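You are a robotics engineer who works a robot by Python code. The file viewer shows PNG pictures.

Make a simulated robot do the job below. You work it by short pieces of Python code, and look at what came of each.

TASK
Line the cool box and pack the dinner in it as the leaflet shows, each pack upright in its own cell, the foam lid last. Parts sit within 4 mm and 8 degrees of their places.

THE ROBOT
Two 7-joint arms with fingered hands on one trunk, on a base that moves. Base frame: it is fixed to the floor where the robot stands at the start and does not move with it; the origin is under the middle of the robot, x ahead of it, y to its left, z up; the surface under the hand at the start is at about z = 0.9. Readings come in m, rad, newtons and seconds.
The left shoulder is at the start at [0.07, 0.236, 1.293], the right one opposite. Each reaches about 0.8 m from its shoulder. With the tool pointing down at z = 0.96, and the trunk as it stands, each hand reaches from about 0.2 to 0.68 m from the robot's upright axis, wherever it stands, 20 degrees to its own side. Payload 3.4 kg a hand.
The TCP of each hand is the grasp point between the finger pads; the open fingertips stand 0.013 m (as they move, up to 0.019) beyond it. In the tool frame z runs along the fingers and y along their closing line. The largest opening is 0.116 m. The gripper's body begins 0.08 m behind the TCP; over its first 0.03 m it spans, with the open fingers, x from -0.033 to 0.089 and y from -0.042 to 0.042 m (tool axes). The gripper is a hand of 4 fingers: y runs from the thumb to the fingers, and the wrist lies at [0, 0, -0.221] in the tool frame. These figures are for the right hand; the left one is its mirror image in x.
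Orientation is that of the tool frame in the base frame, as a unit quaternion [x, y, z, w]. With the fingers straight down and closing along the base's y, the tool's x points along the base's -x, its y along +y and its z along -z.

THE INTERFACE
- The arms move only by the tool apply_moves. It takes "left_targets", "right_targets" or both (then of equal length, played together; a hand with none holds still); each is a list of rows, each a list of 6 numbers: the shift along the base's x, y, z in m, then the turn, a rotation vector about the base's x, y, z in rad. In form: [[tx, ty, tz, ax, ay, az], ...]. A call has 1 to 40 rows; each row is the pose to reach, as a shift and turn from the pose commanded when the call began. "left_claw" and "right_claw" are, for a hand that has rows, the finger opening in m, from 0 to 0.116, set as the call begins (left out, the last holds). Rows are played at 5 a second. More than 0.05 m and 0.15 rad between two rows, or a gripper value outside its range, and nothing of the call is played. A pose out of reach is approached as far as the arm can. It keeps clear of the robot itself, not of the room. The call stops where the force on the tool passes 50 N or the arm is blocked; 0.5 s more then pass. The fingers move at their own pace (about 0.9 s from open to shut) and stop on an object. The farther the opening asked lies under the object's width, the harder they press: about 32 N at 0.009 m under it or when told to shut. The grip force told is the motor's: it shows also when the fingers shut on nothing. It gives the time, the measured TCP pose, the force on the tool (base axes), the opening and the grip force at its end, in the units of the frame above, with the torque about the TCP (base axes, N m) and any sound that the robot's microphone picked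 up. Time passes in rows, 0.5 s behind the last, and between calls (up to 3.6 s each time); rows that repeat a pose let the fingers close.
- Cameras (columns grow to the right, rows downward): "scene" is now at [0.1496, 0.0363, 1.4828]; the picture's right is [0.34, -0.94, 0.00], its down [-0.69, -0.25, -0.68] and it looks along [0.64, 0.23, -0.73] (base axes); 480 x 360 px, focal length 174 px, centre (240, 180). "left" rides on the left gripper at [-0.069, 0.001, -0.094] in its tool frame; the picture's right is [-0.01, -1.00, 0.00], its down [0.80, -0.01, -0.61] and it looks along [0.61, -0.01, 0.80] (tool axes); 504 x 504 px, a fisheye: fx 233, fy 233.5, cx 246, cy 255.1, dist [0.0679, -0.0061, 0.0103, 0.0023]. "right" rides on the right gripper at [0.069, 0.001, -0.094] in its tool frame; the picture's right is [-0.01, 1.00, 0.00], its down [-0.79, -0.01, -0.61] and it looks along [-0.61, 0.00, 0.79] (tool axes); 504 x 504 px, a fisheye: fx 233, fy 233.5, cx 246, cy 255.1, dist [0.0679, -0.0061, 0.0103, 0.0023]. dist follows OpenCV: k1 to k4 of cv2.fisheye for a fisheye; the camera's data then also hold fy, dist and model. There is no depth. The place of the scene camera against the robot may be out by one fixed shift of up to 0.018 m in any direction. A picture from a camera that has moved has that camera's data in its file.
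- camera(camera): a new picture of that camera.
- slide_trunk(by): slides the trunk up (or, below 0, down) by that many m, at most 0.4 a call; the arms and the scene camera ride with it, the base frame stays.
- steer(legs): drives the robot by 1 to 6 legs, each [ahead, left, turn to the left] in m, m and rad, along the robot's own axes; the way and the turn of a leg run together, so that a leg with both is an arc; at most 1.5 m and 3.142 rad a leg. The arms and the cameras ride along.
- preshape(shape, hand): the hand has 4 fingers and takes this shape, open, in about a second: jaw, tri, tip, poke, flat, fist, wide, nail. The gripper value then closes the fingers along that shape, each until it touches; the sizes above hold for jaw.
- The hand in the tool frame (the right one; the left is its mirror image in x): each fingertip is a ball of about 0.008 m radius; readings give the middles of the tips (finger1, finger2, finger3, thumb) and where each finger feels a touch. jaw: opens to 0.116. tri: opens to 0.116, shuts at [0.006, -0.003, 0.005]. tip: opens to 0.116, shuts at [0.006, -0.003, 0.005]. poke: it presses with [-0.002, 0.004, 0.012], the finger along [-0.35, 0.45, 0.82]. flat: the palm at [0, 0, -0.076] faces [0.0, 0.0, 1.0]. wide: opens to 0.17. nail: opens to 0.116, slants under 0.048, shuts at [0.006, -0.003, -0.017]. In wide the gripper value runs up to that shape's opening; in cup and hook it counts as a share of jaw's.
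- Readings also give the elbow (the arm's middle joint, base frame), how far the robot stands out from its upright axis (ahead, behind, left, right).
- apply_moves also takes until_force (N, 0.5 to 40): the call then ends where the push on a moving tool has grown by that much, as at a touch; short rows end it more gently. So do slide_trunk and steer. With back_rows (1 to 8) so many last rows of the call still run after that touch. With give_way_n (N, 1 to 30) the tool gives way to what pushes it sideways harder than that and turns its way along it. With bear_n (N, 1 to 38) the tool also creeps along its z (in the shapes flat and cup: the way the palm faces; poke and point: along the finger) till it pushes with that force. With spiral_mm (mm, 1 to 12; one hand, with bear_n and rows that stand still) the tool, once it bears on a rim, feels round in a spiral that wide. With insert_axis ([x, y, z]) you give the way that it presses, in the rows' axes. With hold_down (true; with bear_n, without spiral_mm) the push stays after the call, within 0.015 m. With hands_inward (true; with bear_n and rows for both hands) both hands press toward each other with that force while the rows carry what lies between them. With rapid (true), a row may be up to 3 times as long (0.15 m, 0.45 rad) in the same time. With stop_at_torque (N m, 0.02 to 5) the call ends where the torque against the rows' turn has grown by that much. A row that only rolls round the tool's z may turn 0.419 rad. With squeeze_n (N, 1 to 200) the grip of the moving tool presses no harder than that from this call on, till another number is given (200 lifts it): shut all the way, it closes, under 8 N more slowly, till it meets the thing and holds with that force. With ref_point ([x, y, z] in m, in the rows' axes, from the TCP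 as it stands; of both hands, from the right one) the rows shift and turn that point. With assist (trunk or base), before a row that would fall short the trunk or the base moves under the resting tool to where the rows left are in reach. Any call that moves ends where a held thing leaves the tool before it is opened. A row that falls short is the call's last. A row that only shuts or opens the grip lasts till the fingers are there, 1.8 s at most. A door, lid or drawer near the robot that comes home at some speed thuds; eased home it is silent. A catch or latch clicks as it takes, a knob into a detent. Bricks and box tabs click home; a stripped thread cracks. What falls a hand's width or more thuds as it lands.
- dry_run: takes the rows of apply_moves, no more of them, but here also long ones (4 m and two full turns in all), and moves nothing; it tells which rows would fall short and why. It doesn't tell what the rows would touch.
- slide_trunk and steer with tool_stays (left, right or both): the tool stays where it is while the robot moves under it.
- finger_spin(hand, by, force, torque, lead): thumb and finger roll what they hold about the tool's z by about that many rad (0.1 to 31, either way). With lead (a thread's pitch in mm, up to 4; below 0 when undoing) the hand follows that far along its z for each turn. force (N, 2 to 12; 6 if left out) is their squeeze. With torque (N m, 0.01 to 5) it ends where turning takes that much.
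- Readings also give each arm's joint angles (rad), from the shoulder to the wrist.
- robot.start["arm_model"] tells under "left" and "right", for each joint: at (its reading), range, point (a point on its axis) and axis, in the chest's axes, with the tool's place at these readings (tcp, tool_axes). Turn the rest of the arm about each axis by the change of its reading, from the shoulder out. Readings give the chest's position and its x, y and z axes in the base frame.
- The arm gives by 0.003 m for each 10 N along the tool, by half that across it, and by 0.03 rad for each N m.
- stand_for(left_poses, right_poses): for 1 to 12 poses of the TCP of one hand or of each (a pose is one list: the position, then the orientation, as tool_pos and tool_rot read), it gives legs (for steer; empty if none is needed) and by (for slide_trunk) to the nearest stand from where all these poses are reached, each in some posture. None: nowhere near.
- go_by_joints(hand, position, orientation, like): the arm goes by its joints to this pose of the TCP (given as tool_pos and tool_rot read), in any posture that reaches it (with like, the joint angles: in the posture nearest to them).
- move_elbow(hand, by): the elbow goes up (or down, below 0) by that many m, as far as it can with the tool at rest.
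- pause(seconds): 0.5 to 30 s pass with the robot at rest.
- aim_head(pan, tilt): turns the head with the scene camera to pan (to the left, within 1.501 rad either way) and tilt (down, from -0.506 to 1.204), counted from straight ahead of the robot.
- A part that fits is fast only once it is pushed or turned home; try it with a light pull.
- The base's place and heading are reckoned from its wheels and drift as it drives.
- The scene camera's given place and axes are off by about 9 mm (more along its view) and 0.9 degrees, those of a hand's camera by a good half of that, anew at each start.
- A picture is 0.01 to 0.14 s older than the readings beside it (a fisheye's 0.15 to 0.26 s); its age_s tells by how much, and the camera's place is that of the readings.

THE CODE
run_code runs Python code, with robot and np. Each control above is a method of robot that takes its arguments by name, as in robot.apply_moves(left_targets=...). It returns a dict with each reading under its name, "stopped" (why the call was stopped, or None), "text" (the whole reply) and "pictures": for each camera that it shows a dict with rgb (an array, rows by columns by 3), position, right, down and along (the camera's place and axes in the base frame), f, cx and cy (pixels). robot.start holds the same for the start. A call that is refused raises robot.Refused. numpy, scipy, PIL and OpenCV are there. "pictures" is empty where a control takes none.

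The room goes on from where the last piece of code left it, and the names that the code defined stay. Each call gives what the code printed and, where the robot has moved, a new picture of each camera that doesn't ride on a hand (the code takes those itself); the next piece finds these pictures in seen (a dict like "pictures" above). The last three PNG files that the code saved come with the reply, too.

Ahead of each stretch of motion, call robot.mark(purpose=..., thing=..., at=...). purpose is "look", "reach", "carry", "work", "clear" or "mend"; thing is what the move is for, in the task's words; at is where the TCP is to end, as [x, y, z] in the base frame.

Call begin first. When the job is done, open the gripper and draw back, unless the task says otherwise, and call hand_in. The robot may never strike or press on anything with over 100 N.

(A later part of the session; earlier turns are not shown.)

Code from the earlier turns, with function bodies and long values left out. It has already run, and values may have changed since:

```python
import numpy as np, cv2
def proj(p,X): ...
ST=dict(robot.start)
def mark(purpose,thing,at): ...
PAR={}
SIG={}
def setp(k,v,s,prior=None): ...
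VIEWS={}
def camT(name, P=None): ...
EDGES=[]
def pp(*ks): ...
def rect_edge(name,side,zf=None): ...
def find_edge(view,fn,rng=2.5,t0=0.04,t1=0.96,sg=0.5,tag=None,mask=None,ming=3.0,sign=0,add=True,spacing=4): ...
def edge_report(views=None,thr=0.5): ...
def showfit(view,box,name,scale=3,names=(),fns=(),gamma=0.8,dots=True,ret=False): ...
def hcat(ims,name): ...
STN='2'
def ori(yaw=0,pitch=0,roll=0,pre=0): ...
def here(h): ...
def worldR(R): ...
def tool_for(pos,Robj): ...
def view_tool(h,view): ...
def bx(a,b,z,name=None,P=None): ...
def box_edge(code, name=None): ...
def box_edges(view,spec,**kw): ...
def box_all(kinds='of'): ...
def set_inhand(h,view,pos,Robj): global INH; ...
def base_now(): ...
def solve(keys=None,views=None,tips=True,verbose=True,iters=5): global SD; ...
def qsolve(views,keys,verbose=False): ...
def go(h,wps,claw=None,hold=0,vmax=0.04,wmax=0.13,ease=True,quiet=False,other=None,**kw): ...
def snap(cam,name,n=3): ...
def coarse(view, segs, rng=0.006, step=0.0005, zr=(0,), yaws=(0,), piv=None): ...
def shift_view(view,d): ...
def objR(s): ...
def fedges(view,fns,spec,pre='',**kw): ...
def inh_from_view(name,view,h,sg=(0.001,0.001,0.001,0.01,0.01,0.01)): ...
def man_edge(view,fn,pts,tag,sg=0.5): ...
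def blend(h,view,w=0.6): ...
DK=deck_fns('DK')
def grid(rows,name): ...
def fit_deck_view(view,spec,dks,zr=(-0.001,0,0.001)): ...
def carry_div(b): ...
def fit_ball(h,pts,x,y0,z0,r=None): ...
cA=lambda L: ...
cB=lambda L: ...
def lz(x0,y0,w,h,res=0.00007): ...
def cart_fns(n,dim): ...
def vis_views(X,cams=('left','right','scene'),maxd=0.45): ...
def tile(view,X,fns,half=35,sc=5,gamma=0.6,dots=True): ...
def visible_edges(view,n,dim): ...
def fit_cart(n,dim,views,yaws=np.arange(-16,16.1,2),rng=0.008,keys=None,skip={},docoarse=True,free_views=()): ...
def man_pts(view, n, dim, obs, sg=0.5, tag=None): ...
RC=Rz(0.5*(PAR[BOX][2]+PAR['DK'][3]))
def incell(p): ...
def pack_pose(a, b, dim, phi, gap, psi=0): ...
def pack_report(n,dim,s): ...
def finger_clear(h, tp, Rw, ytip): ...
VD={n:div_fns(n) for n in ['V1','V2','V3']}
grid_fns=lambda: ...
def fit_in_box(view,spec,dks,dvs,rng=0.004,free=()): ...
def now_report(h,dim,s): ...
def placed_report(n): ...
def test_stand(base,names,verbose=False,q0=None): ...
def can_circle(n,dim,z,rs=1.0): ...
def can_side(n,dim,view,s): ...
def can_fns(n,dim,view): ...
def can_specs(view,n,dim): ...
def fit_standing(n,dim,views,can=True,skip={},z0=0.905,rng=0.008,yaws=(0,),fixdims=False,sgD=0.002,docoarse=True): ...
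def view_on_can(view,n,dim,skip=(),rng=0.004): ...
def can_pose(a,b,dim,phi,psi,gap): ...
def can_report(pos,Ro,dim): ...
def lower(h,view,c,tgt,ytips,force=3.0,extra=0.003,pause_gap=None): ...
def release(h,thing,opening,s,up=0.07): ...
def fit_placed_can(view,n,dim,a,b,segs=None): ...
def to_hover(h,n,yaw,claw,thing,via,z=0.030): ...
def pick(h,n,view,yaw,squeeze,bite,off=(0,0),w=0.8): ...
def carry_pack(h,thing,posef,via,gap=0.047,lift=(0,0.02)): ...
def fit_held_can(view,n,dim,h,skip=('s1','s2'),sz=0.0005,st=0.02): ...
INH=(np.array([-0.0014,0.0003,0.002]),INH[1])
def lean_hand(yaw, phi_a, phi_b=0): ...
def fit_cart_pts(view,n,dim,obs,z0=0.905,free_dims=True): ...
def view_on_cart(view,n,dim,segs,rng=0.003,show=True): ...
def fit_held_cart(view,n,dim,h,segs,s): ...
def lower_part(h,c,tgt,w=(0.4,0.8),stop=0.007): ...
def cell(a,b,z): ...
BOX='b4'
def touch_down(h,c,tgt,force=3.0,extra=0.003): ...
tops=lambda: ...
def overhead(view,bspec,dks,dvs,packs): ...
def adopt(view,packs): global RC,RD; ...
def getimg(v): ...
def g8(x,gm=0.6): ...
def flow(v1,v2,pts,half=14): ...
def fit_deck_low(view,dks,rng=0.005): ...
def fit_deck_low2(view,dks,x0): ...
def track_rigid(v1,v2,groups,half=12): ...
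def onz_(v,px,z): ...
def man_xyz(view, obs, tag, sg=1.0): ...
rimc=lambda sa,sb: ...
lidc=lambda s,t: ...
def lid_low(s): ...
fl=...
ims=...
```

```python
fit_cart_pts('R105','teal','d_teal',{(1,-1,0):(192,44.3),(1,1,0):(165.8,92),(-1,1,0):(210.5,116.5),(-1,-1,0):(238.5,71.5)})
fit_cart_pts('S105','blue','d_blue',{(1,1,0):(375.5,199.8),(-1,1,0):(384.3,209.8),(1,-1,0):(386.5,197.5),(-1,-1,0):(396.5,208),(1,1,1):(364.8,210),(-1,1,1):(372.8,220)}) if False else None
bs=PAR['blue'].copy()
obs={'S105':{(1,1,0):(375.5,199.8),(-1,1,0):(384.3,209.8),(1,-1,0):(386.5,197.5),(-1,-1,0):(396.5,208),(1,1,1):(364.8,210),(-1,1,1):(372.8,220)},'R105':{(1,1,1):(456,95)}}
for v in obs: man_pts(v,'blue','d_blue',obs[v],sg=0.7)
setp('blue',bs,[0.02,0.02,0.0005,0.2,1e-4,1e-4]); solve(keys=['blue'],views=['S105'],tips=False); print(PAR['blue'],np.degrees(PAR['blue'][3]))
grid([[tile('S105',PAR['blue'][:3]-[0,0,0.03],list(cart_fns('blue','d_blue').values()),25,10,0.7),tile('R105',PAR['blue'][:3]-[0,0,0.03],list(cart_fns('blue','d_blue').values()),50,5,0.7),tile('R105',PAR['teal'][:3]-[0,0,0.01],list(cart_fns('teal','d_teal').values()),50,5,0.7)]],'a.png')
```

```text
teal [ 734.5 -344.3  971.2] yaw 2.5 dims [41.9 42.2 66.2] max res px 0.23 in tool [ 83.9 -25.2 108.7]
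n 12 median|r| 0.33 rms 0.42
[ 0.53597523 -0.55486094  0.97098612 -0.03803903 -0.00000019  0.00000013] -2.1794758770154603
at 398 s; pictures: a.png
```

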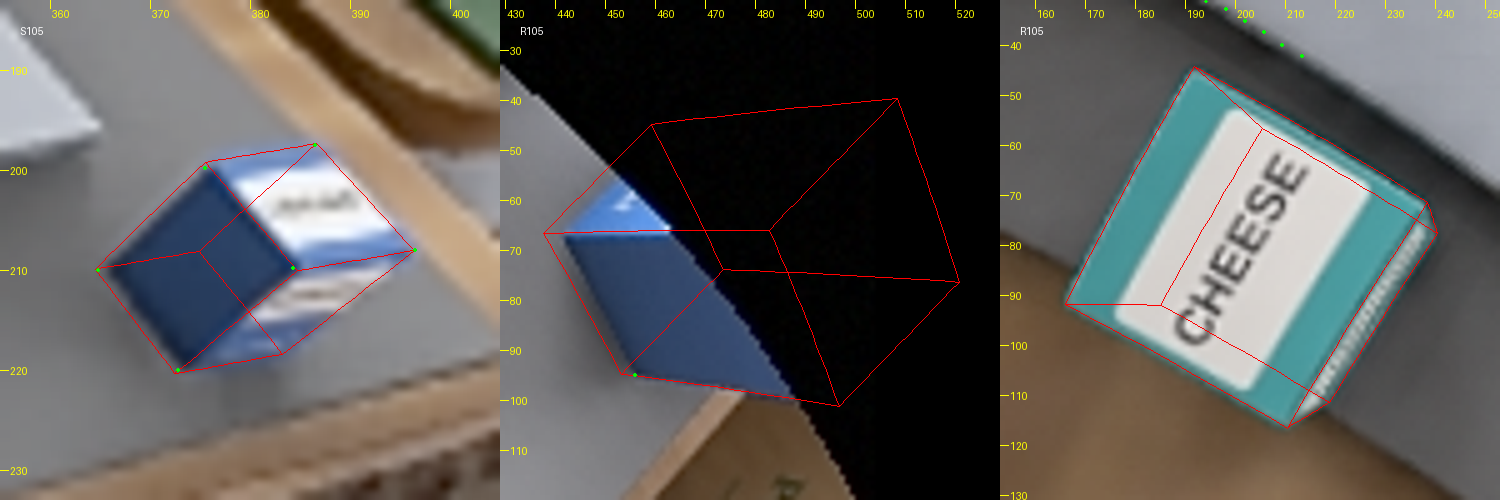

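```python
PAR['blue'][:2]=[0.5335,-0.5560]
EDGES[:]=[e for e in EDGES if e['tag']!='blue_pts']
r=to_hover('right','blue',87.5,0.054,'cream carton',via=[])
snap('right','R106')
grid([[tile('R106',PAR['blue'][:3]-[0,0,0.01],list(cart_fns('blue','d_blue').values()),80,7,0.7)]],'a.png')
```

```text
11 rows: every row is in reach
right fingertips at the last pose, as now bent (base frame): [[0.669, -0.36, 0.996], [0.657, -0.324, 0.996], [0.686, -0.315, 0.997], [0.697, -0.351, 0.997]]
right err mm [ 0.3  0.7 -0.3] deg [-0.13 -0.22  0.28]
t 400.4 stopped: no
right T [ 0.5338 -0.5553  1.0007] F [-0.2 -0.2  0.4] M [-0.01 -0.01  0.02] open 0.0531 grip 0.0 q [ 1.24  1.27 -1.26  1.52 -1.67  1.56  0.02]
R106 tool [ 0.5343 -0.5558  1.0002] vs cmd mm [ 0.8  0.2 -0.8] deg [-0.29 -0.02  0.28]
at 400 s; pictures: scene, a.png
```

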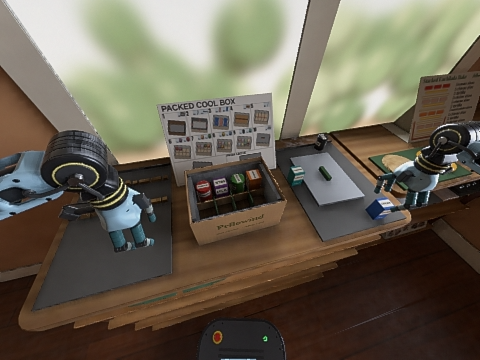

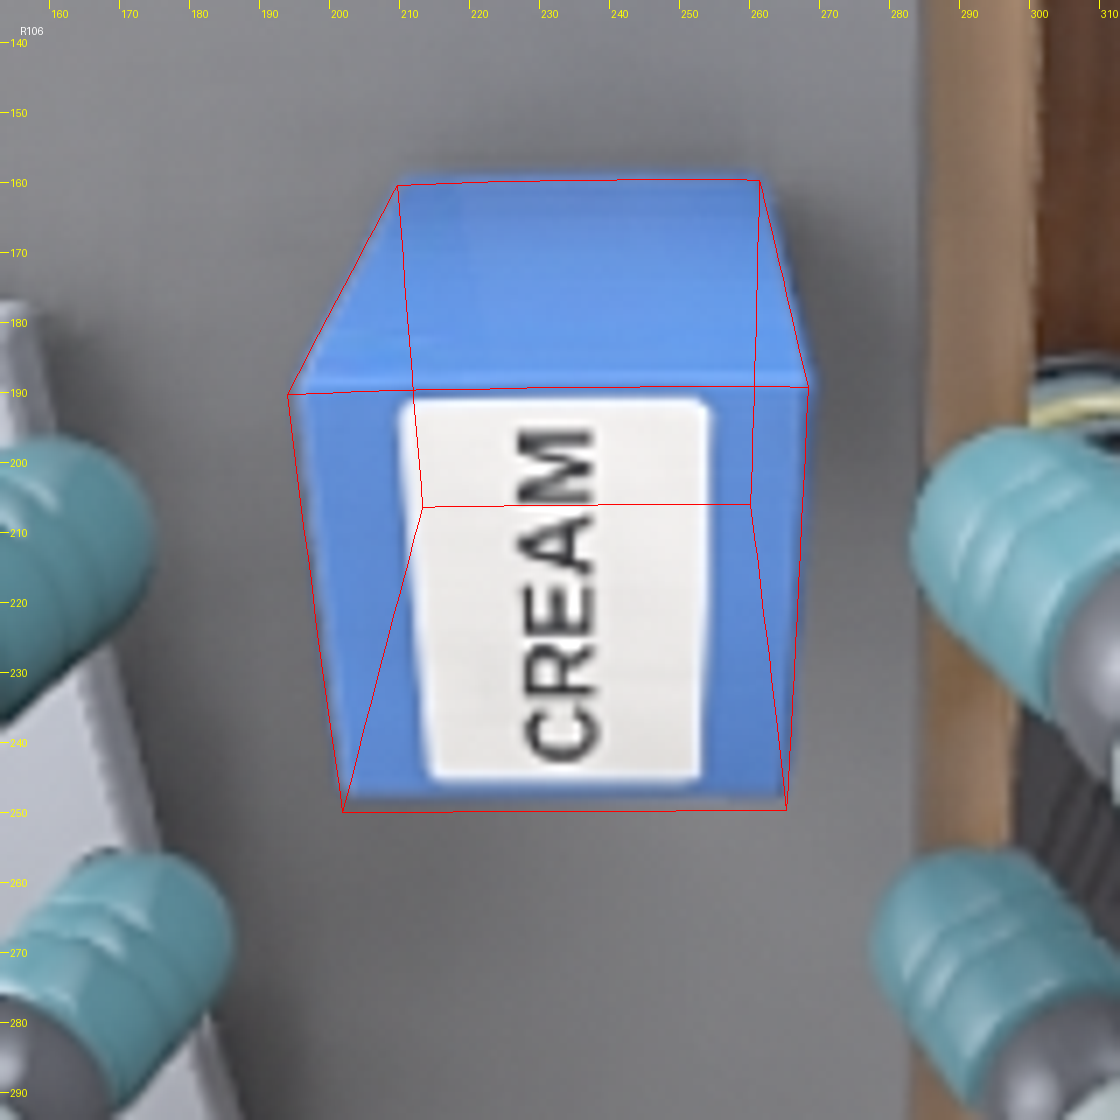

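```python
fit_cart_pts('R106','blue','d_blue',{(1,-1,0):(194.8,188.3),(-1,-1,0):(269.2,187.6),(1,1,0):(201.8,247.8),(-1,1,0):(265.2,247.7),(1,-1,1):(210,159),(-1,-1,1):(262,158.5)})
tp,Rw=view_tool('right','R106'); print('hand yaw',np.degrees((Rw*worldR(ori(0)).inv()).as_rotvec()).round(2))
grid([[tile('R106',PAR['blue'][:3]-[0,0,0.01],list(cart_fns('blue','d_blue').values()),70,7,0.7)]],'a.png')
```

```text
blue [ 533.3 -557.2  970.6] yaw -2.6 dims [42.  41.6 65.6] max res px 0.24 in tool [ 1.3  1.  29.7]
hand yaw [-0.25  0.2  87.78]
at 400 s; pictures: a.png
```

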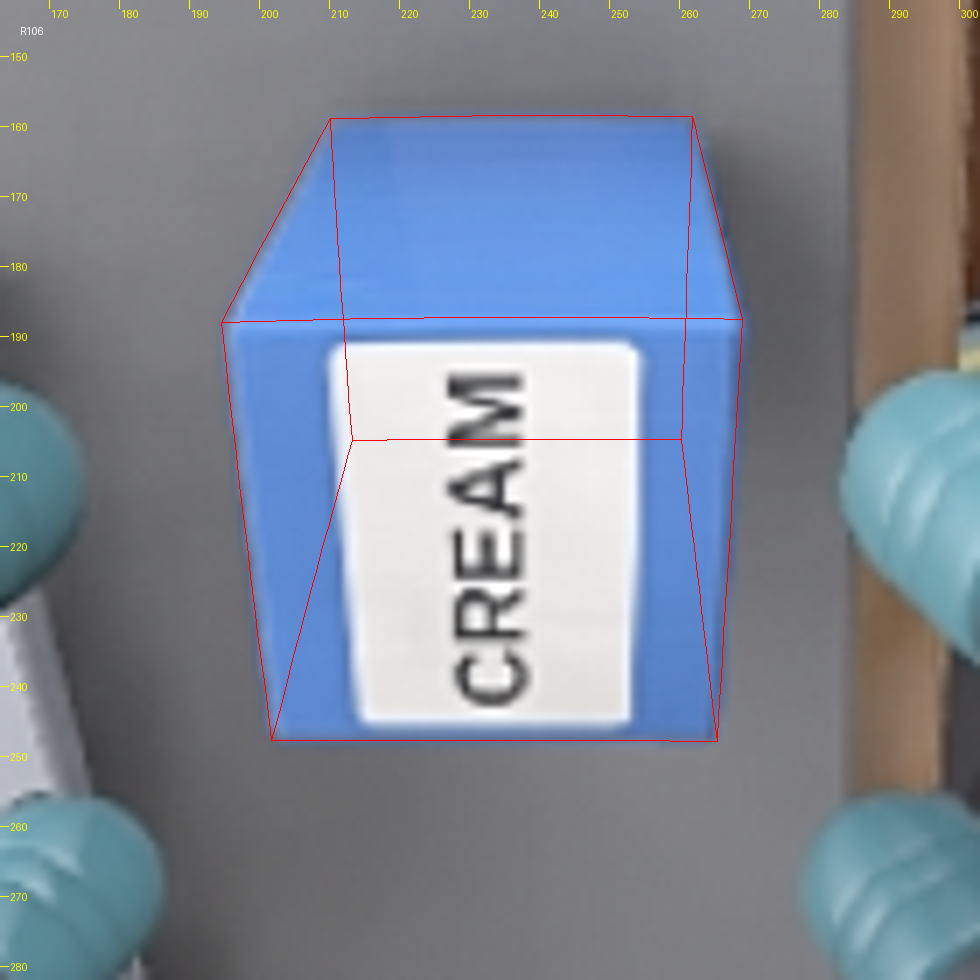

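```python
INH_save=INH
def plan_inh(h,yaw,n,bite,off=(0,0,0)):
    global INH
    Rw=worldR(ori(yaw)); g=PAR[n][:3]+[0,0,-bite+0.005]+off
    INH=(Rw.inv().apply(PAR[n][:3]-g),Rw.inv()*objR(PAR[n]))
plan_inh('right',87.4,'blue',0.007)
for a,b,phi,psi in [(-0.0425,0.087,7,0),(-0.0425,0.0865,7,2),(-0.042,0.0865,8,2),(-0.042,0.0865,7.5,2.5)]:
    pos,Ro=pack_pose(a,b,'d_blue',phi,0.0005,psi); tp,Rb=tool_for(pos,Ro)
    print(a,b,phi,psi,finger_clear('right',tp,worldR(Rb),0.0285),finger_clear('right',tp,worldR(Rb),0.0305))
```

```text
-0.0425 0.087 7 0 {'front': 4.6, 'left': 0.5} {'front': 3.3, 'left': 0.5}
-0.0425 0.0865 7 2 {'front': 4.3, 'left': 3.8} {'front': 3.0, 'left': 3.8}
-0.042 0.0865 8 2 {'front': 6.4, 'left': 3.8} {'front': 5.2, 'left': 3.8}
-0.042 0.0865 7.5 2.5 {'front': 5.5, 'left': 4.5} {'front': 4.2, 'left': 4.5}
at 400 s; pictures: none, as the robot has not moved
```

```python
blend('right','R106',0.8)
g=np.r_[PAR['blue'][:2]+[0.0008,-0.0007],PAR['blue'][2]-0.007+0.005]; Rg=ori(87.3)
mark('reach','cream carton',g)
r=go('right',[(g+[0,0,0.018],Rg,0.007),(g,Rg,0.007)],hold=1)
snap('right','R107')
view_on_cart('R107','blue','d_blue',[('tL',0.1,0.9),('bR',0.1,0.9),('NR',0.1,0.9),('FR',0.1,0.9),('tN',0.3,0.7),('tF',0.3,0.7)],show=False)
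tp,Rw=view_tool('right','R107')
tipsW=[tp+Rw.apply(t) for t in ST['right_fingertips']]; print(ST['right_fingertips'])
def ball(c,r=0.008):
    def f(P,t,c=c): 
        o=camT(CURV)['position']; d=(c-o)/np.linalg.norm(c-o); e1=np.cross(d,[0,0,1]); e1/=np.linalg.norm(e1); e2=np.cross(d,e1); t=np.asarray(t)[...,None]
        return c+r*(np.cos(2*np.pi*t)*e1+np.sin(2*np.pi*t)*e2)
    return f
CURV='R107'
grid([[tile('R107',PAR['blue'][:3]-[0,0,0.005],list(cart_fns('blue','d_blue').values())+[ball(c) for c in tipsW],100,5,0.7)]],'a.png')
```

```text
right err mm [-2.2 -0.5  1.4] deg [ 0.41 -0.   -0.19]
t 402.0 stopped: no
right T [ 0.5319 -0.5584  0.97  ] F [ 0.4 -0.1 -0.1] M [-0.03 -0.02  0.01] open 0.0531 grip 0.2 q [ 1.18  1.25 -1.28  1.48 -1.68  1.48  0.02]
R107 tool [ 0.533  -0.5579  0.97  ] vs cmd mm [-1.1 -0.   1.4] deg [ 0.28 -0.06 -0.17]
n 70 median|r| 0.37 rms 0.4
tool [ 0.5338 -0.5594  0.9716] cmd [ 0.5341 -0.5579  0.9686] in tool [-2.1  0.7  1.1]
[[0.0188, 0.0357, 0.0045], [-0.0182, 0.0354, 0.0052], [-0.0189, -0.0351, 0.0053], [0.019, -0.0349, 0.0044]]
at 402 s; pictures: scene, a.png
```

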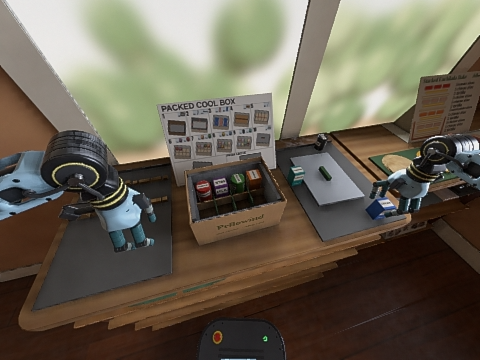

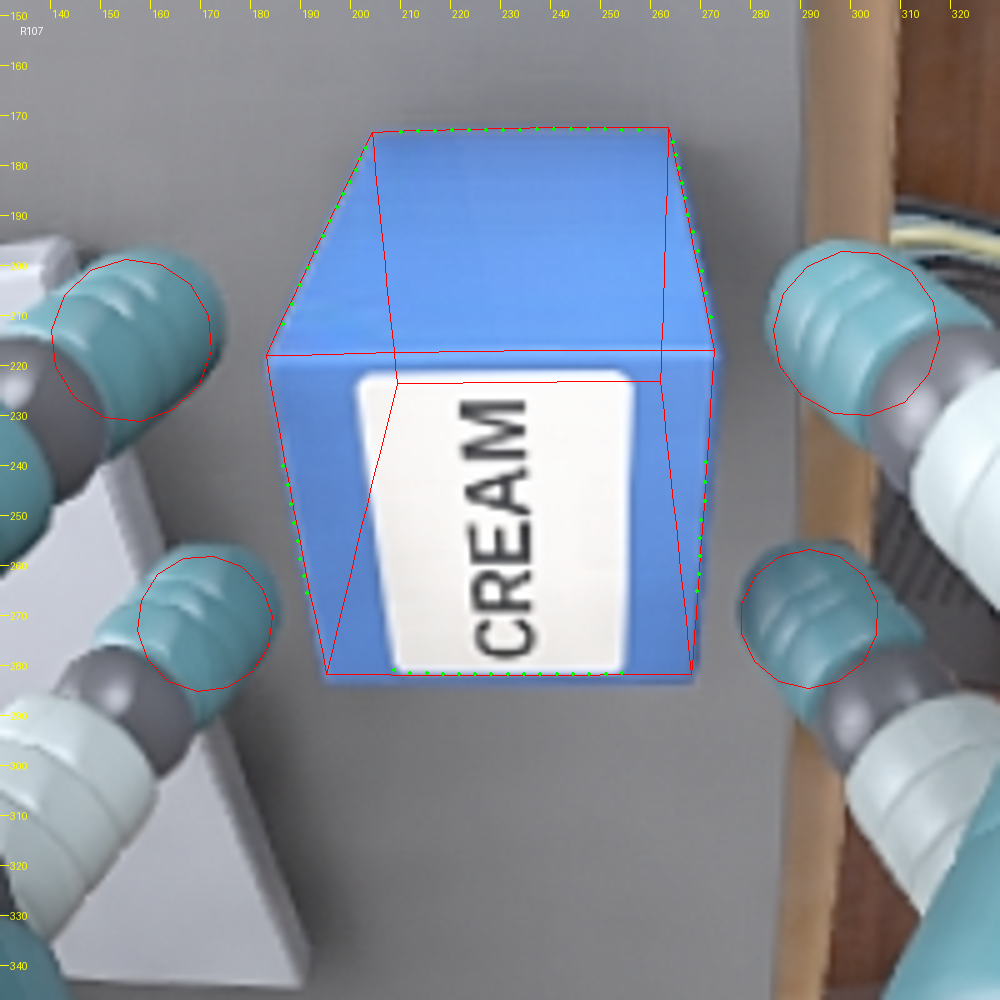

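```python
f=cart_fns('blue','d_blue')
man_edge('R107',f['tL'],[(200,283.4),(215,283.7),(232,283.8),(250,283.7),(264,283.5)],'blue_tL0')
man_edge('R107',f['tR'],[(190,218.2),(210,217.6),(230,217.2),(250,217),(268,217)],'blue_tRm',sg=1.0)
qsolve(['R107'],[],True); tp,Rw=view_tool('right','R107'); print(tp,(1000*Rw.inv().apply(PAR['blue'][:3]-tp)).round(1)); pp('v_R107')
```

```text
n 65 median|r| 0.31 rms 0.5
[ 0.53393506 -0.55927703  0.97050168] [-2.   0.8 -0. ]
v_R107 [-1.  -0.6 -1.2  0.6 -0.7 -1. ] +- [0.2 0.2 0.3 1.4 1.4 1.4]
at 402 s; pictures: none, as the robot has not moved
```

```python
p,R=here('right'); g=p+[0,0.0009,-0.0017]
go('right',[(g,R)],quiet=True)
snap('right','R108')
view_on_cart('R108','blue','d_blue',[('bR',0.1,0.9),('NR',0.1,0.9),('FR',0.1,0.9),('tN',0.3,0.7),('tF',0.3,0.7),('tL',0.03,0.15),('tL',0.85,0.97)],show=True)
```

```text
R108 tool [ 0.5336 -0.5579  0.9683] vs cmd mm [-0.4 -0.9  1.5] deg [ 0.39 -0.02 -0.05]
n 65 median|r| 0.28 rms 0.41
tool [ 0.534  -0.5586  0.9692] cmd [ 0.5341 -0.557   0.9669] in tool [-1.4  0.8 -1.3]
at 402 s; pictures: scene, a.png
```

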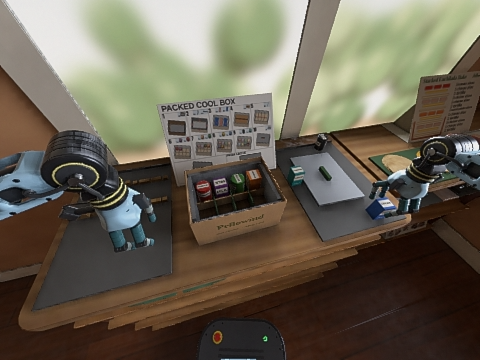

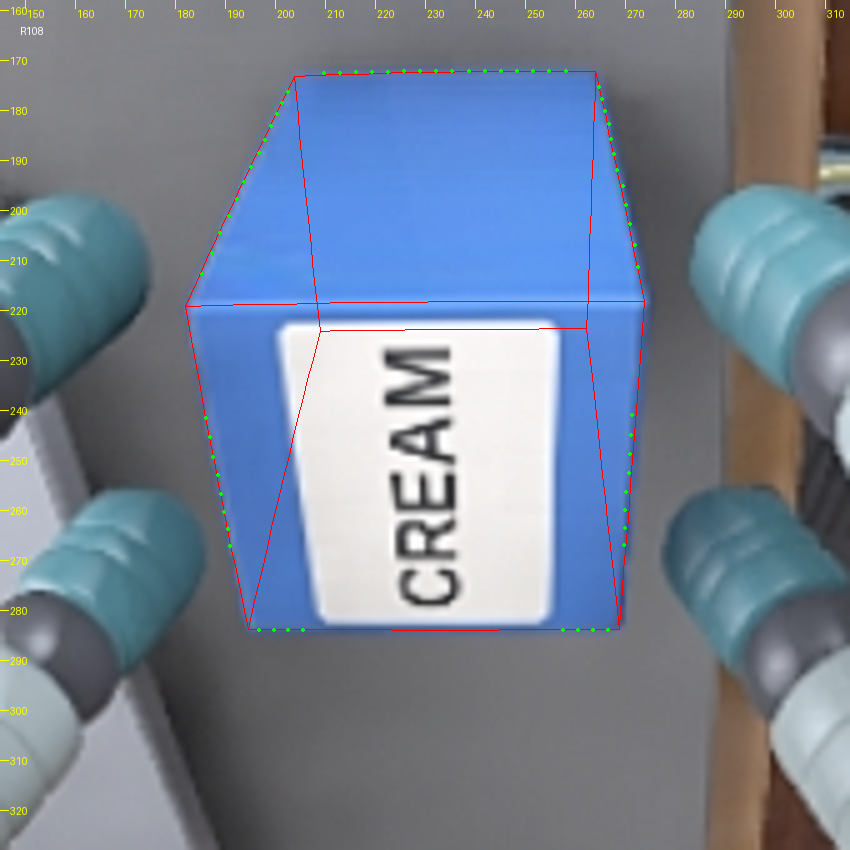

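```python
p,R=here('right')
r=go('right',[(p,R)],claw=0.0,hold=5,squeeze_n=14); print(ST['right_touch'],ST['right_fingertips'])
snap('right','R109')
segsR2=[('bR',0.1,0.9),('NR',0.45,0.9),('FR',0.45,0.9),('tN',0.3,0.7),('tF',0.3,0.7),('tL',0.03,0.17),('tL',0.83,0.97)]
view_on_cart('R109','blue','d_blue',segsR2,show=True)
```

```text
right err mm [-1.7 -1.2  0.8] deg [ 0.48 -0.1  -0.1 ]
t 404.6 stopped: no
right T [ 0.5324 -0.5582  0.9677] F [-0.2 -0.2  0. ] M [-0.02 -0.    0.  ] open 0.0382 grip 14.0 q [ 1.18  1.26 -1.28  1.48 -1.67  1.48  0.02]
[[0.0185, 0.0211, 0.004], [-0.0186, 0.0209, 0.0039], [-0.019, -0.0206, 0.0046], [0.0185, -0.021, 0.0041]] [[0.0191, 0.0268, 0.0043], [-0.019, 0.0255, 0.0047], [-0.0185, -0.026, 0.0044], [0.0193, -0.0252, 0.0045]]
R109 tool [ 0.5333 -0.5579  0.9679] vs cmd mm [-0.7 -0.9  1. ] deg [ 0.42  0.02 -0.05]
n 51 median|r| 0.42 rms 0.56
tool [ 0.5337 -0.5583  0.9675] cmd [ 0.5341 -0.557   0.9669] in tool [-1.1  0.5 -3.1]
at 405 s; pictures: scene, a.png
```

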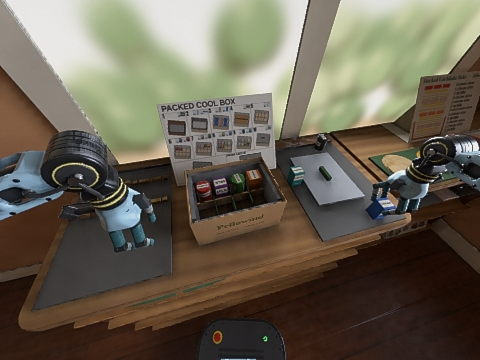

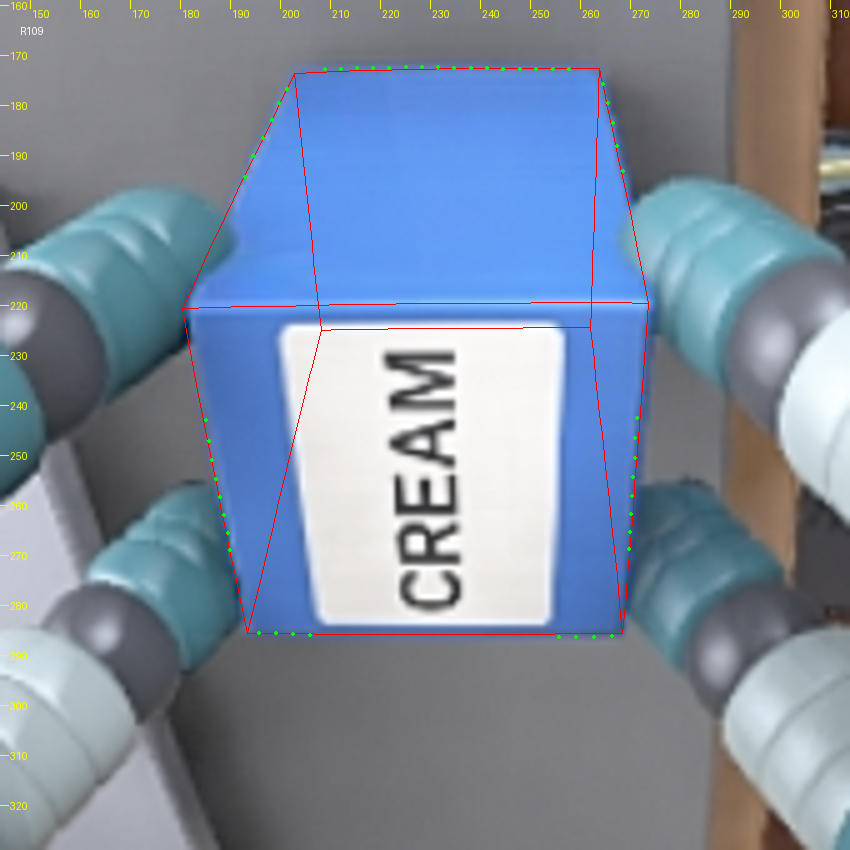

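```python
set_inhand('right','R109',PAR['blue'][:3],objR(PAR['blue']))
tgt=(-0.0425,0.0866)
posef=lambda gap: pack_pose(tgt[0],tgt[1],'d_blue',7.5,gap,2.0)
r=carry_pack('right','cream carton',posef,via=[(0.575,-0.31,1.12)])
snap('right','R110')
inh_from_view('blue','R110','right')
showfit('R110',(0,0,504,420),'a.png',scale=3,fns=grid_fns()+box_all()[:0]+[box_edge(s+'o') for s in 'NFLR']+tops()+list(cart_fns('blue','d_blue').values()),gamma=0.6,dots=False)
```

```text
tool [ 0.5337 -0.5583  0.9675] in hand [-1.1  0.5 -3.1]
22 rows: every row is in reach
right fingertips at the last pose, as now bent (base frame): [[0.553, 0.193, 1.004], [0.539, 0.229, 1.004], [0.586, 0.249, 0.998], [0.601, 0.214, 0.997]]
right err mm [1.  0.4 0.7] deg [-0.31  0.09 -0.24]
t 409.9 stopped: no
right T [0.6262 0.0049 1.0542] F [-0.4  0.1 -0.9] M [ 0.01 -0.   -0.02] open 0.0378 grip 13.8 q [ 1.56 -0.18 -1.49  1.07 -1.5   1.68  0.95]
[[0.0186, 0.0201, 0.0037], [-0.0196, 0.0213, 0.0035], [-0.0188, -0.0217, 0.0037], [0.0188, -0.0214, 0.0042]]
R110 tool [0.6273 0.0051 1.0534] vs cmd mm [ 2.1  0.6 -0.1] deg [-0.48  0.02 -0.04]
at 410 s; pictures: scene, a.png
```

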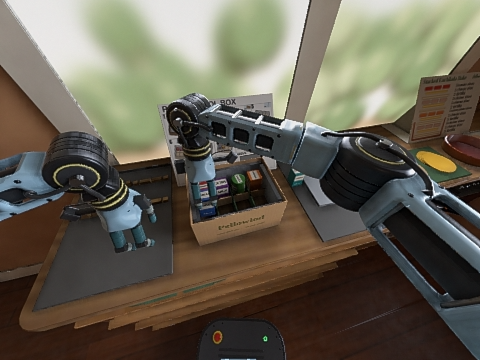

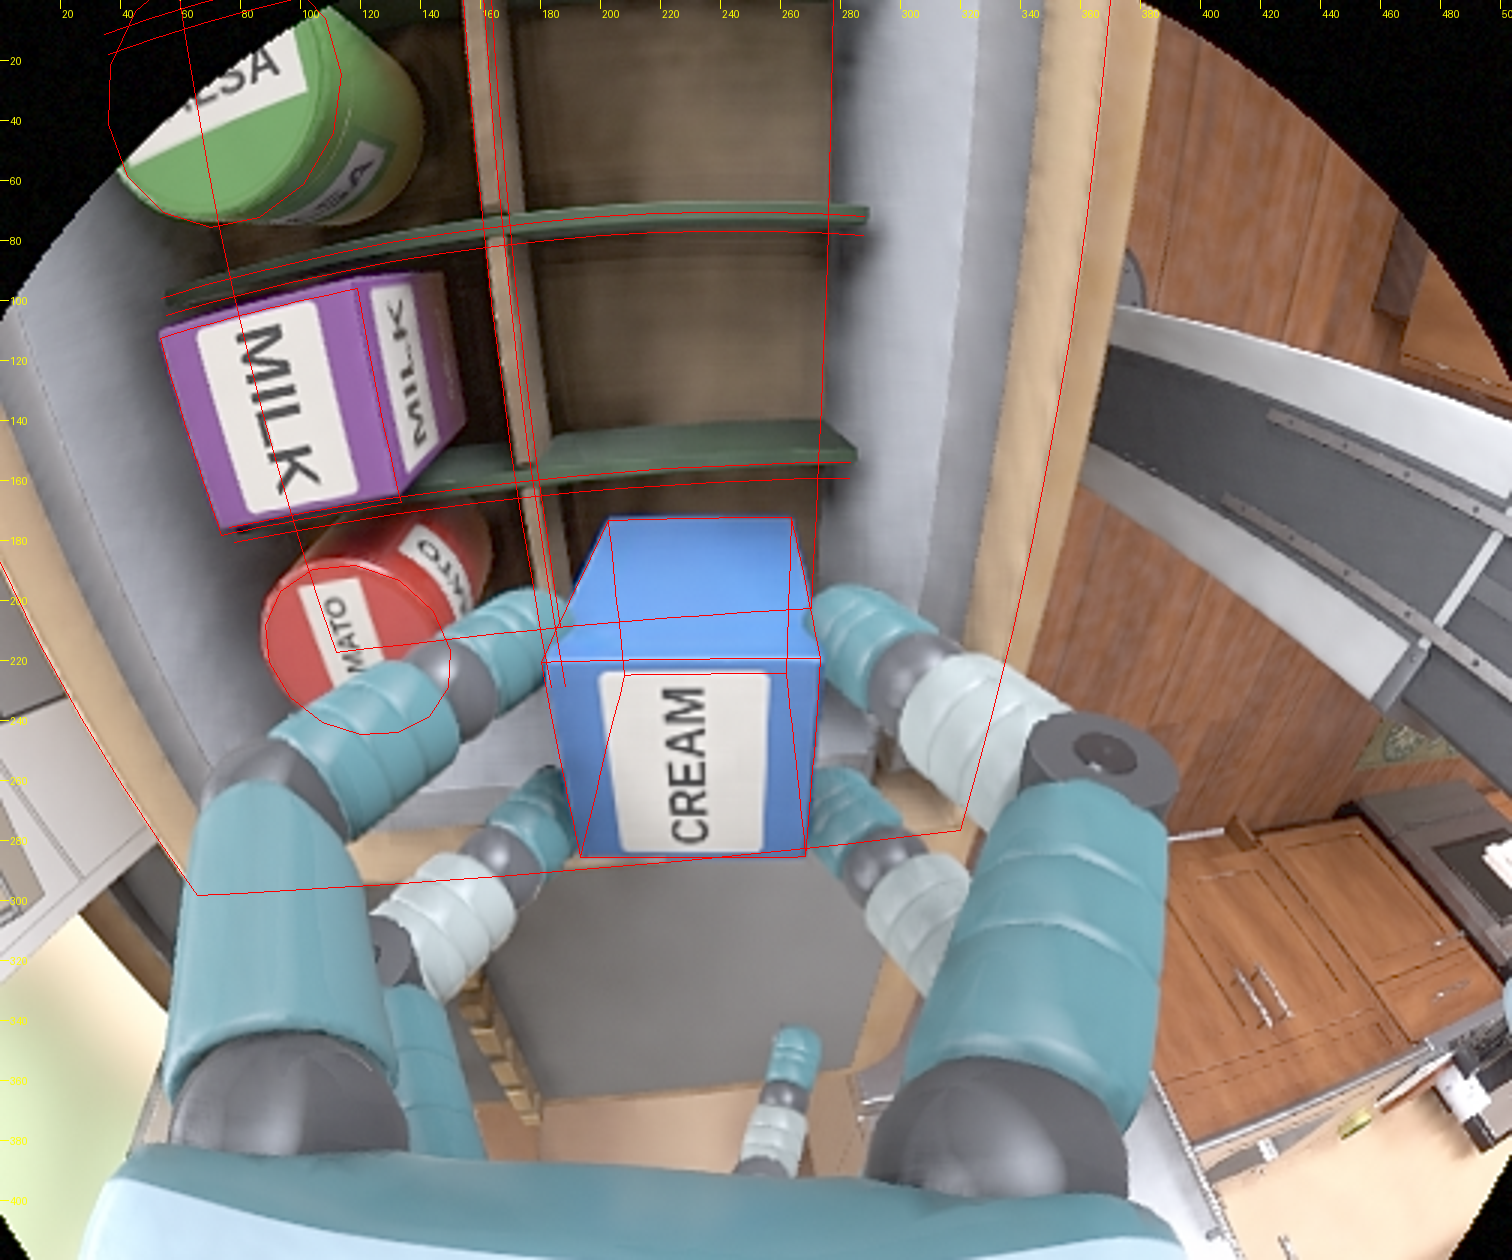

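```python
def seg_px(view,fn,box):
    t=np.linspace(0,1,201); px=proj(camT(view),fn(PAR,t)); ok=(px[:,0]>=box[0])&(px[:,0]<=box[2])&(px[:,1]>=box[1])&(px[:,1]<=box[3])
    if ok.sum()<3: return None
    i=np.flatnonzero(ok); br=np.flatnonzero(np.diff(i)>1); runs=np.split(i,br+1); i=max(runs,key=len)
    return (fn,t[i[0]],t[i[-1]])
def fit_view(view,spec,rng=0.005,zr=(-0.004,-0.003,-0.002,-0.001,0,0.001,0.002,0.003,0.004),sig=None,docoarse=True,r0=2.5):
    EDGES[:]=[e for e in EDGES if not(e['view']==view and str(e['tag']).startswith('fv'))]
    if sig is not None: SIG['v_'+view]=np.array(sig,float)
    segs=[(nm,)+s for nm,fn,bxx in spec for s in [seg_px(view,fn,bxx)] if s]
    if docoarse:
        d=coarse(view,[s[1:] for s in segs],rng=rng,zr=zr); shift_view(view,d); print('coarse',(1000*d).round(1))
    for it in range(3):
        for i,(nm,fn,a,b) in enumerate(segs): find_edge(view,fn,t0=a,t1=b,tag='fv%d%s'%(i,nm),rng=max(1.5,r0-0.5*it),ming=1.5)
        qsolve([view],[],it==2)
    edge_report([view]); pp('v_'+view); h=VIEWS[view]['cam']; tp,Rw=view_tool(h,view); print('tool',tp.round(4),'cmd',here(h)[0].round(4))
    return [s[1] for s in segs]
mk=cart_fns('Pmilk','dMilk')
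spec110=[('No',box_edge('No'),(300,5,400,215)),('Fo',box_edge('Fo'),(3,180,60,290)),('sN',DK['sN'],(140,5,200,62)),('sN',DK['sN'],(140,85,200,140)),('sF',DK['sF'],(140,5,200,62)),('sF',DK['sF'],(140,85,200,145)),('sF',DK['sF'],(140,168,200,192)),
 ('V2R',VD['V2']['tR'],(180,50,280,90)),('V2L',VD['V2']['tL'],(180,50,280,90)),('V1L',VD['V1']['tL'],(190,140,280,170)),('N',DK['N'],(260,5,290,60)),('N',DK['N'],(260,85,290,135)),
 ('mF',mk['tF'],(50,115,80,170)),('mR',mk['tR'],(60,90,115,115)),('mL',mk['tL'],(80,160,128,180)),('red',can_circle('Pred','d_red',0),(80,185,115,228))]
fl=fit_view('R110',spec110,sig=[0.003]*3+[0.004]*3)
showfit('R110',(0,0,420,320),'a.png',scale=3.6,fns=grid_fns()+[box_edge(s+'o') for s in 'NFLR']+tops(),gamma=0.6)
```

```text
coarse [-0.  -2.5  0. ]
n 246 median|r| 0.29 rms 0.57
R110 fv0No 34 -0.1 0.8
R110 fv9V1L 22 -0.72 0.19
R110 fv15red 12 -0.44 0.99
v_R110 [-1.1  1.   0.6 -9.2  0.1  8. ] +- [0.3 0.3 0.3 2.2 1.9 1.4]
tool [0.6284 0.0071 1.0541] cmd [0.6253 0.0045 1.0535]
at 410 s; pictures: a.png
```

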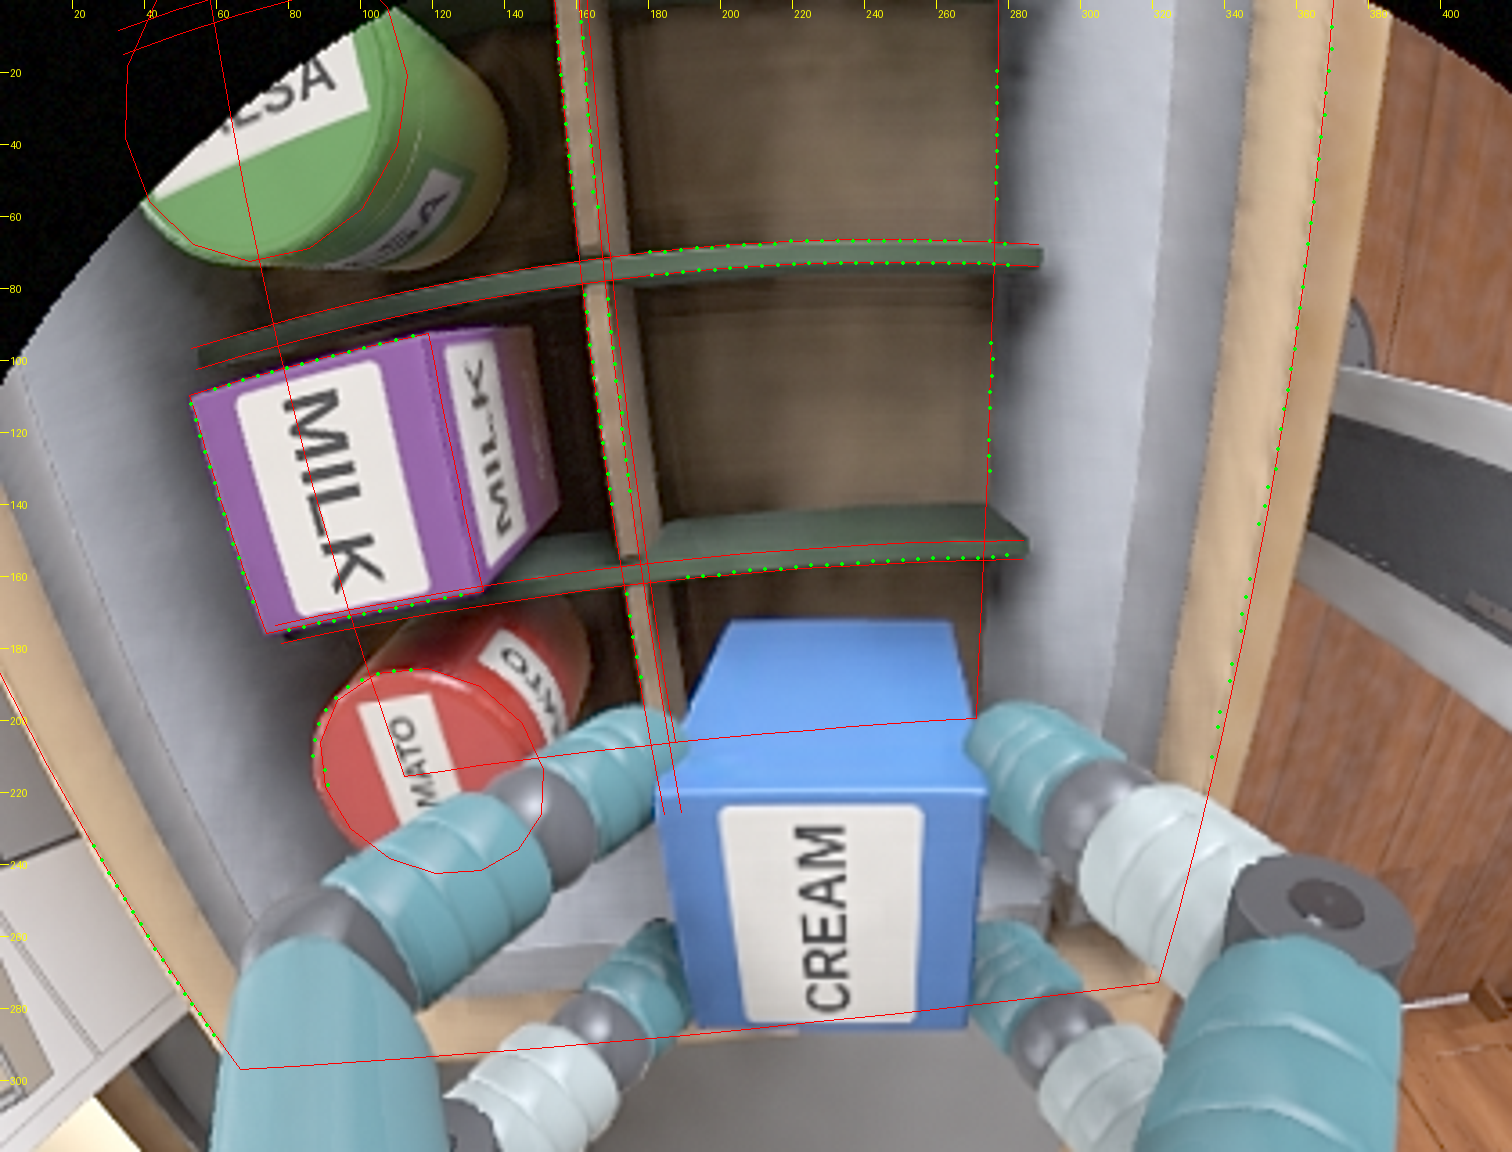

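```python
c=fit_held_cart('R110','blue','d_blue','right',segsR2,-1); print(c)
tp,Rw=view_tool('right','R110')
d=RC.apply([tgt[0]-c[0],tgt[1]-c[1],-c[2]])
print(finger_clear('right',tp+d,Rw,0.026),finger_clear('right',tp+d,Rw,0.0305), finger_clear('right',tp-[0,0,c[2]],Rw,0.026))
grid([[tile('R110',PAR['blue'][:3]-[0,0,0.01],list(cart_fns('blue','d_blue').values()),80,5,0.7)]],'a.png')
```

```text
in tool [-1.4  0.2 -3.1]
will stand at a -39.6 b 88.4, gap 47.4 mm, rot [ 1.39  8.18 -0.62]
[-0.03962036  0.08844651  0.04738062]
{'front': 6.7, 'left': 4.4} {'front': 3.9, 'left': 4.3} {'front': 9.5, 'left': 2.5}
at 410 s; pictures: a.png
```

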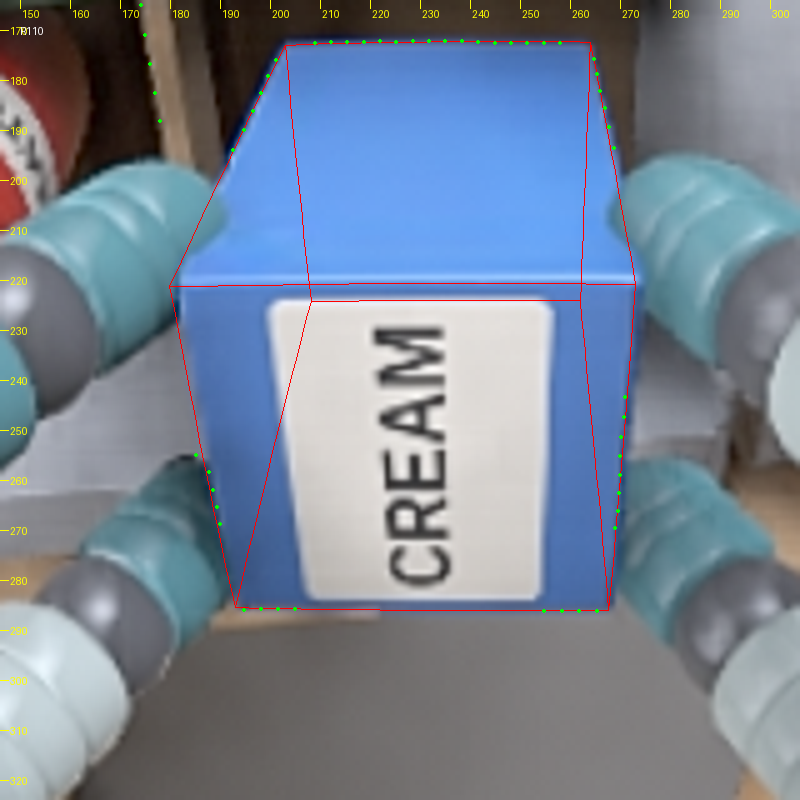

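```python
r=lower_part('right',c,tgt,w=(0.5,0.85))
snap('right','R111'); PAR['v_R111']=PAR['v_R110'].copy()*np.array([1,1,1,0.5,0.5,0.5]); 
inh_from_view('blue','R111','right')
showfit('R111',(0,0,460,380),'a.png',scale=3.2,fns=grid_fns()+[box_edge(s+'o') for s in 'NFLR']+tops(),gamma=0.6,dots=False)
```

```text
right err mm [-1.1  0.9 -0. ] deg [-0.31  0.09 -0.24]
t 412.0 stopped: no
right T [0.6228 0.0038 1.0131] F [-0.5  0.2 -1.2] M [ 0.03 -0.03 -0.01] open 0.0378 grip 13.9 q [ 1.49 -0.16 -1.54  1.1  -1.53  1.61  0.96]
R111 tool [0.6233 0.0039 1.0129] vs cmd mm [-0.6  1.  -0.3] deg [-0.38  0.03 -0.04]
at 412 s; pictures: scene, a.png
```

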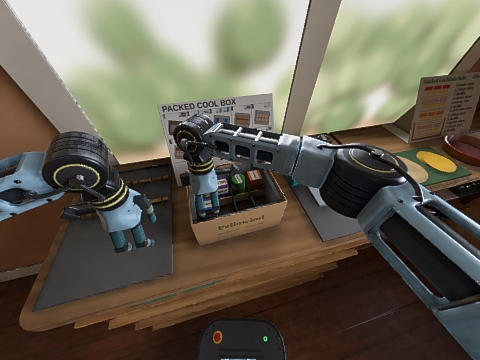

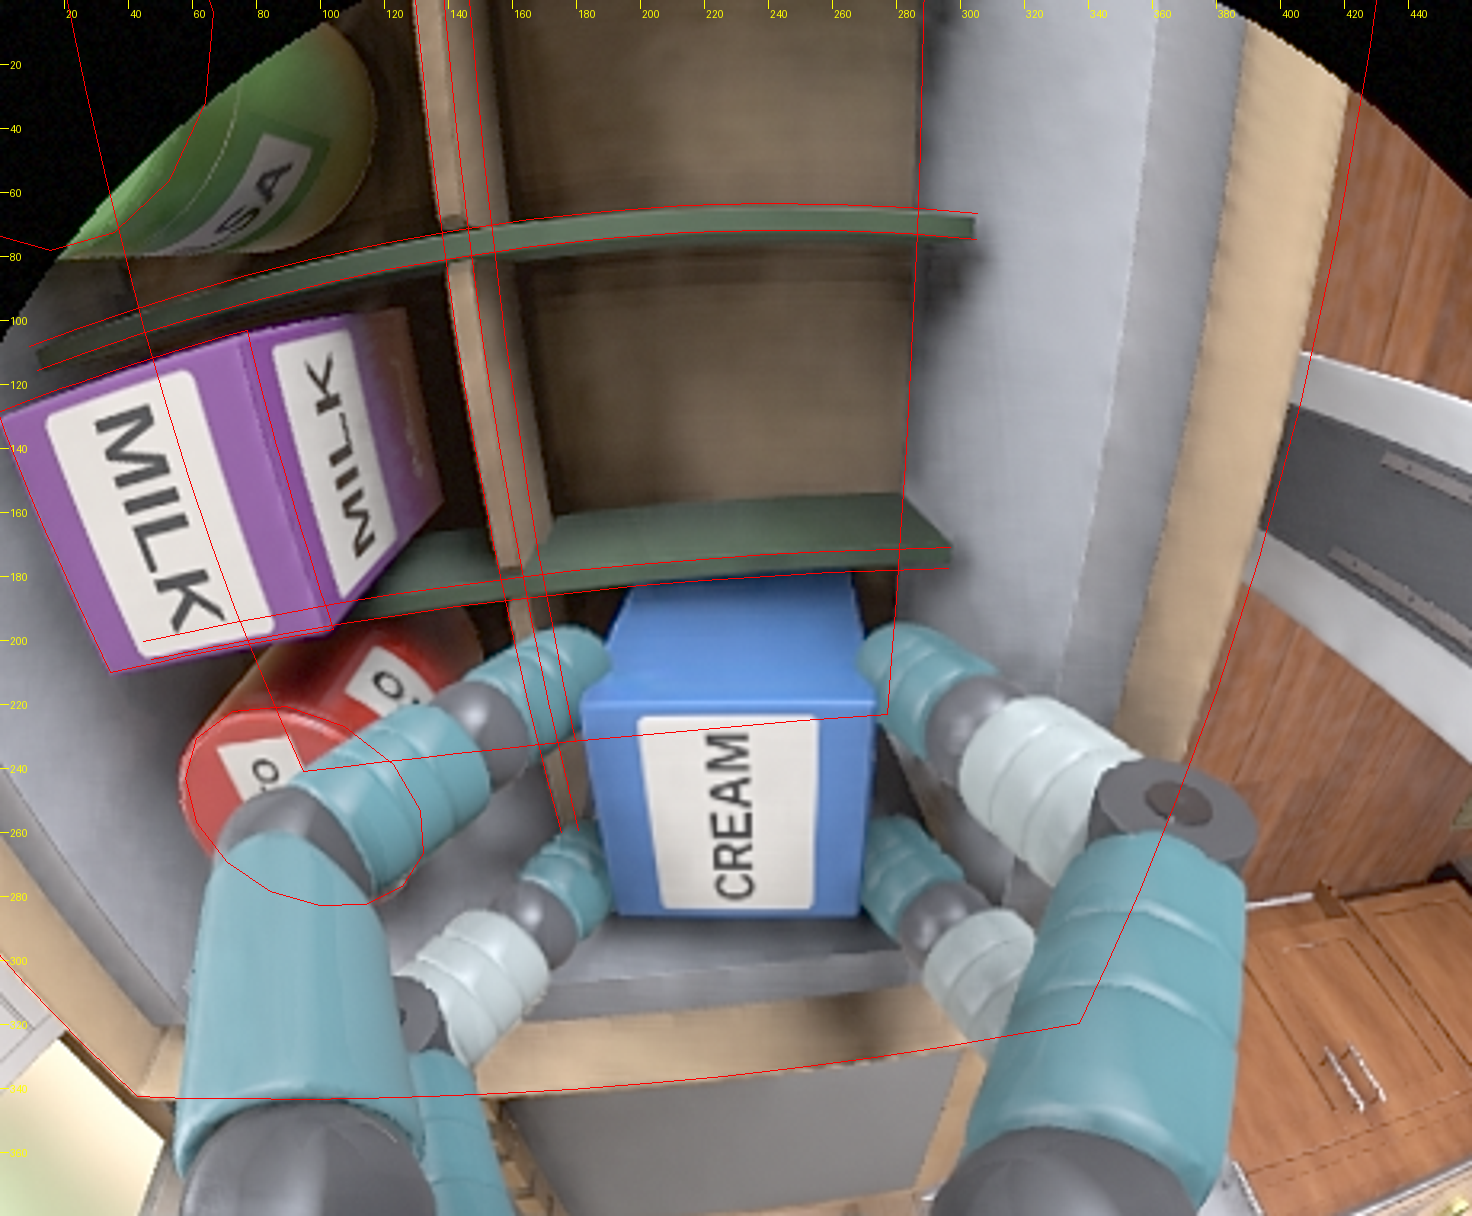

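```python
spec111=[('No',box_edge('No'),(300,35,440,235)),('Lo',box_edge('Lo'),(160,310,290,360)),('sN',DK['sN'],(120,5,200,60)),('sN',DK['sN'],(120,88,200,165)),('sF',DK['sF'],(120,5,200,60)),('sF',DK['sF'],(120,88,200,170)),
 ('V2R',VD['V2']['tR'],(165,50,295,90)),('V2L',VD['V2']['tL'],(165,50,295,90)),('V1L',VD['V1']['tL'],(172,165,290,195)),('N',DK['N'],(270,5,295,58)),('N',DK['N'],(270,90,295,150)),
 ('mR',mk['tR'],(10,95,75,135)),('mL',mk['tL'],(40,190,100,215)),('mF',mk['tF'],(8,140,40,205))]
fl=fit_view('R111',spec111,sig=[0.003]*3+[0.004]*3,docoarse=False,r0=2)
c=fit_held_cart('R111','blue','d_blue','right',[('tN',0.1,0.5),('tF',0.1,0.5),('tL',0.03,0.17),('tL',0.83,0.97),('NR',0.45,0.7),('FR',0.45,0.7)],-1)
tp,Rw=view_tool('right','R111'); d=RC.apply([tgt[0]-c[0],tgt[1]-c[1],-c[2]]); print(finger_clear('right',tp+d,Rw,0.0305))
showfit('R111',(0,0,460,380),'a.png',scale=2.6,fns=fl+list(cart_fns('blue','d_blue').values()),gamma=0.6)
```

```text
n 245 median|r| 0.31 rms 0.48
R111 fv2sN 12 -0.61 0.24
R111 fv5sF 19 0.5 0.12
R111 fv7V2L 32 -0.52 0.14
R111 fv8V1L 21 0.55 0.5
v_R111 [-0.8  1.7  0.7  2.5 -1.6  9.5] +- [0.2 0.2 0.1 1.5 1.5 1.2]
tool [0.6243 0.0053 1.013 ] cmd [0.6239 0.0028 1.0131]
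in tool [-1.2  0.3 -3.2]
will stand at a -43.7 b 86.5, gap 6.5 mm, rot [ 1.34  7.9  -0.99]
{'front': 3.8, 'left': 3.9}
at 412 s; pictures: a.png
```

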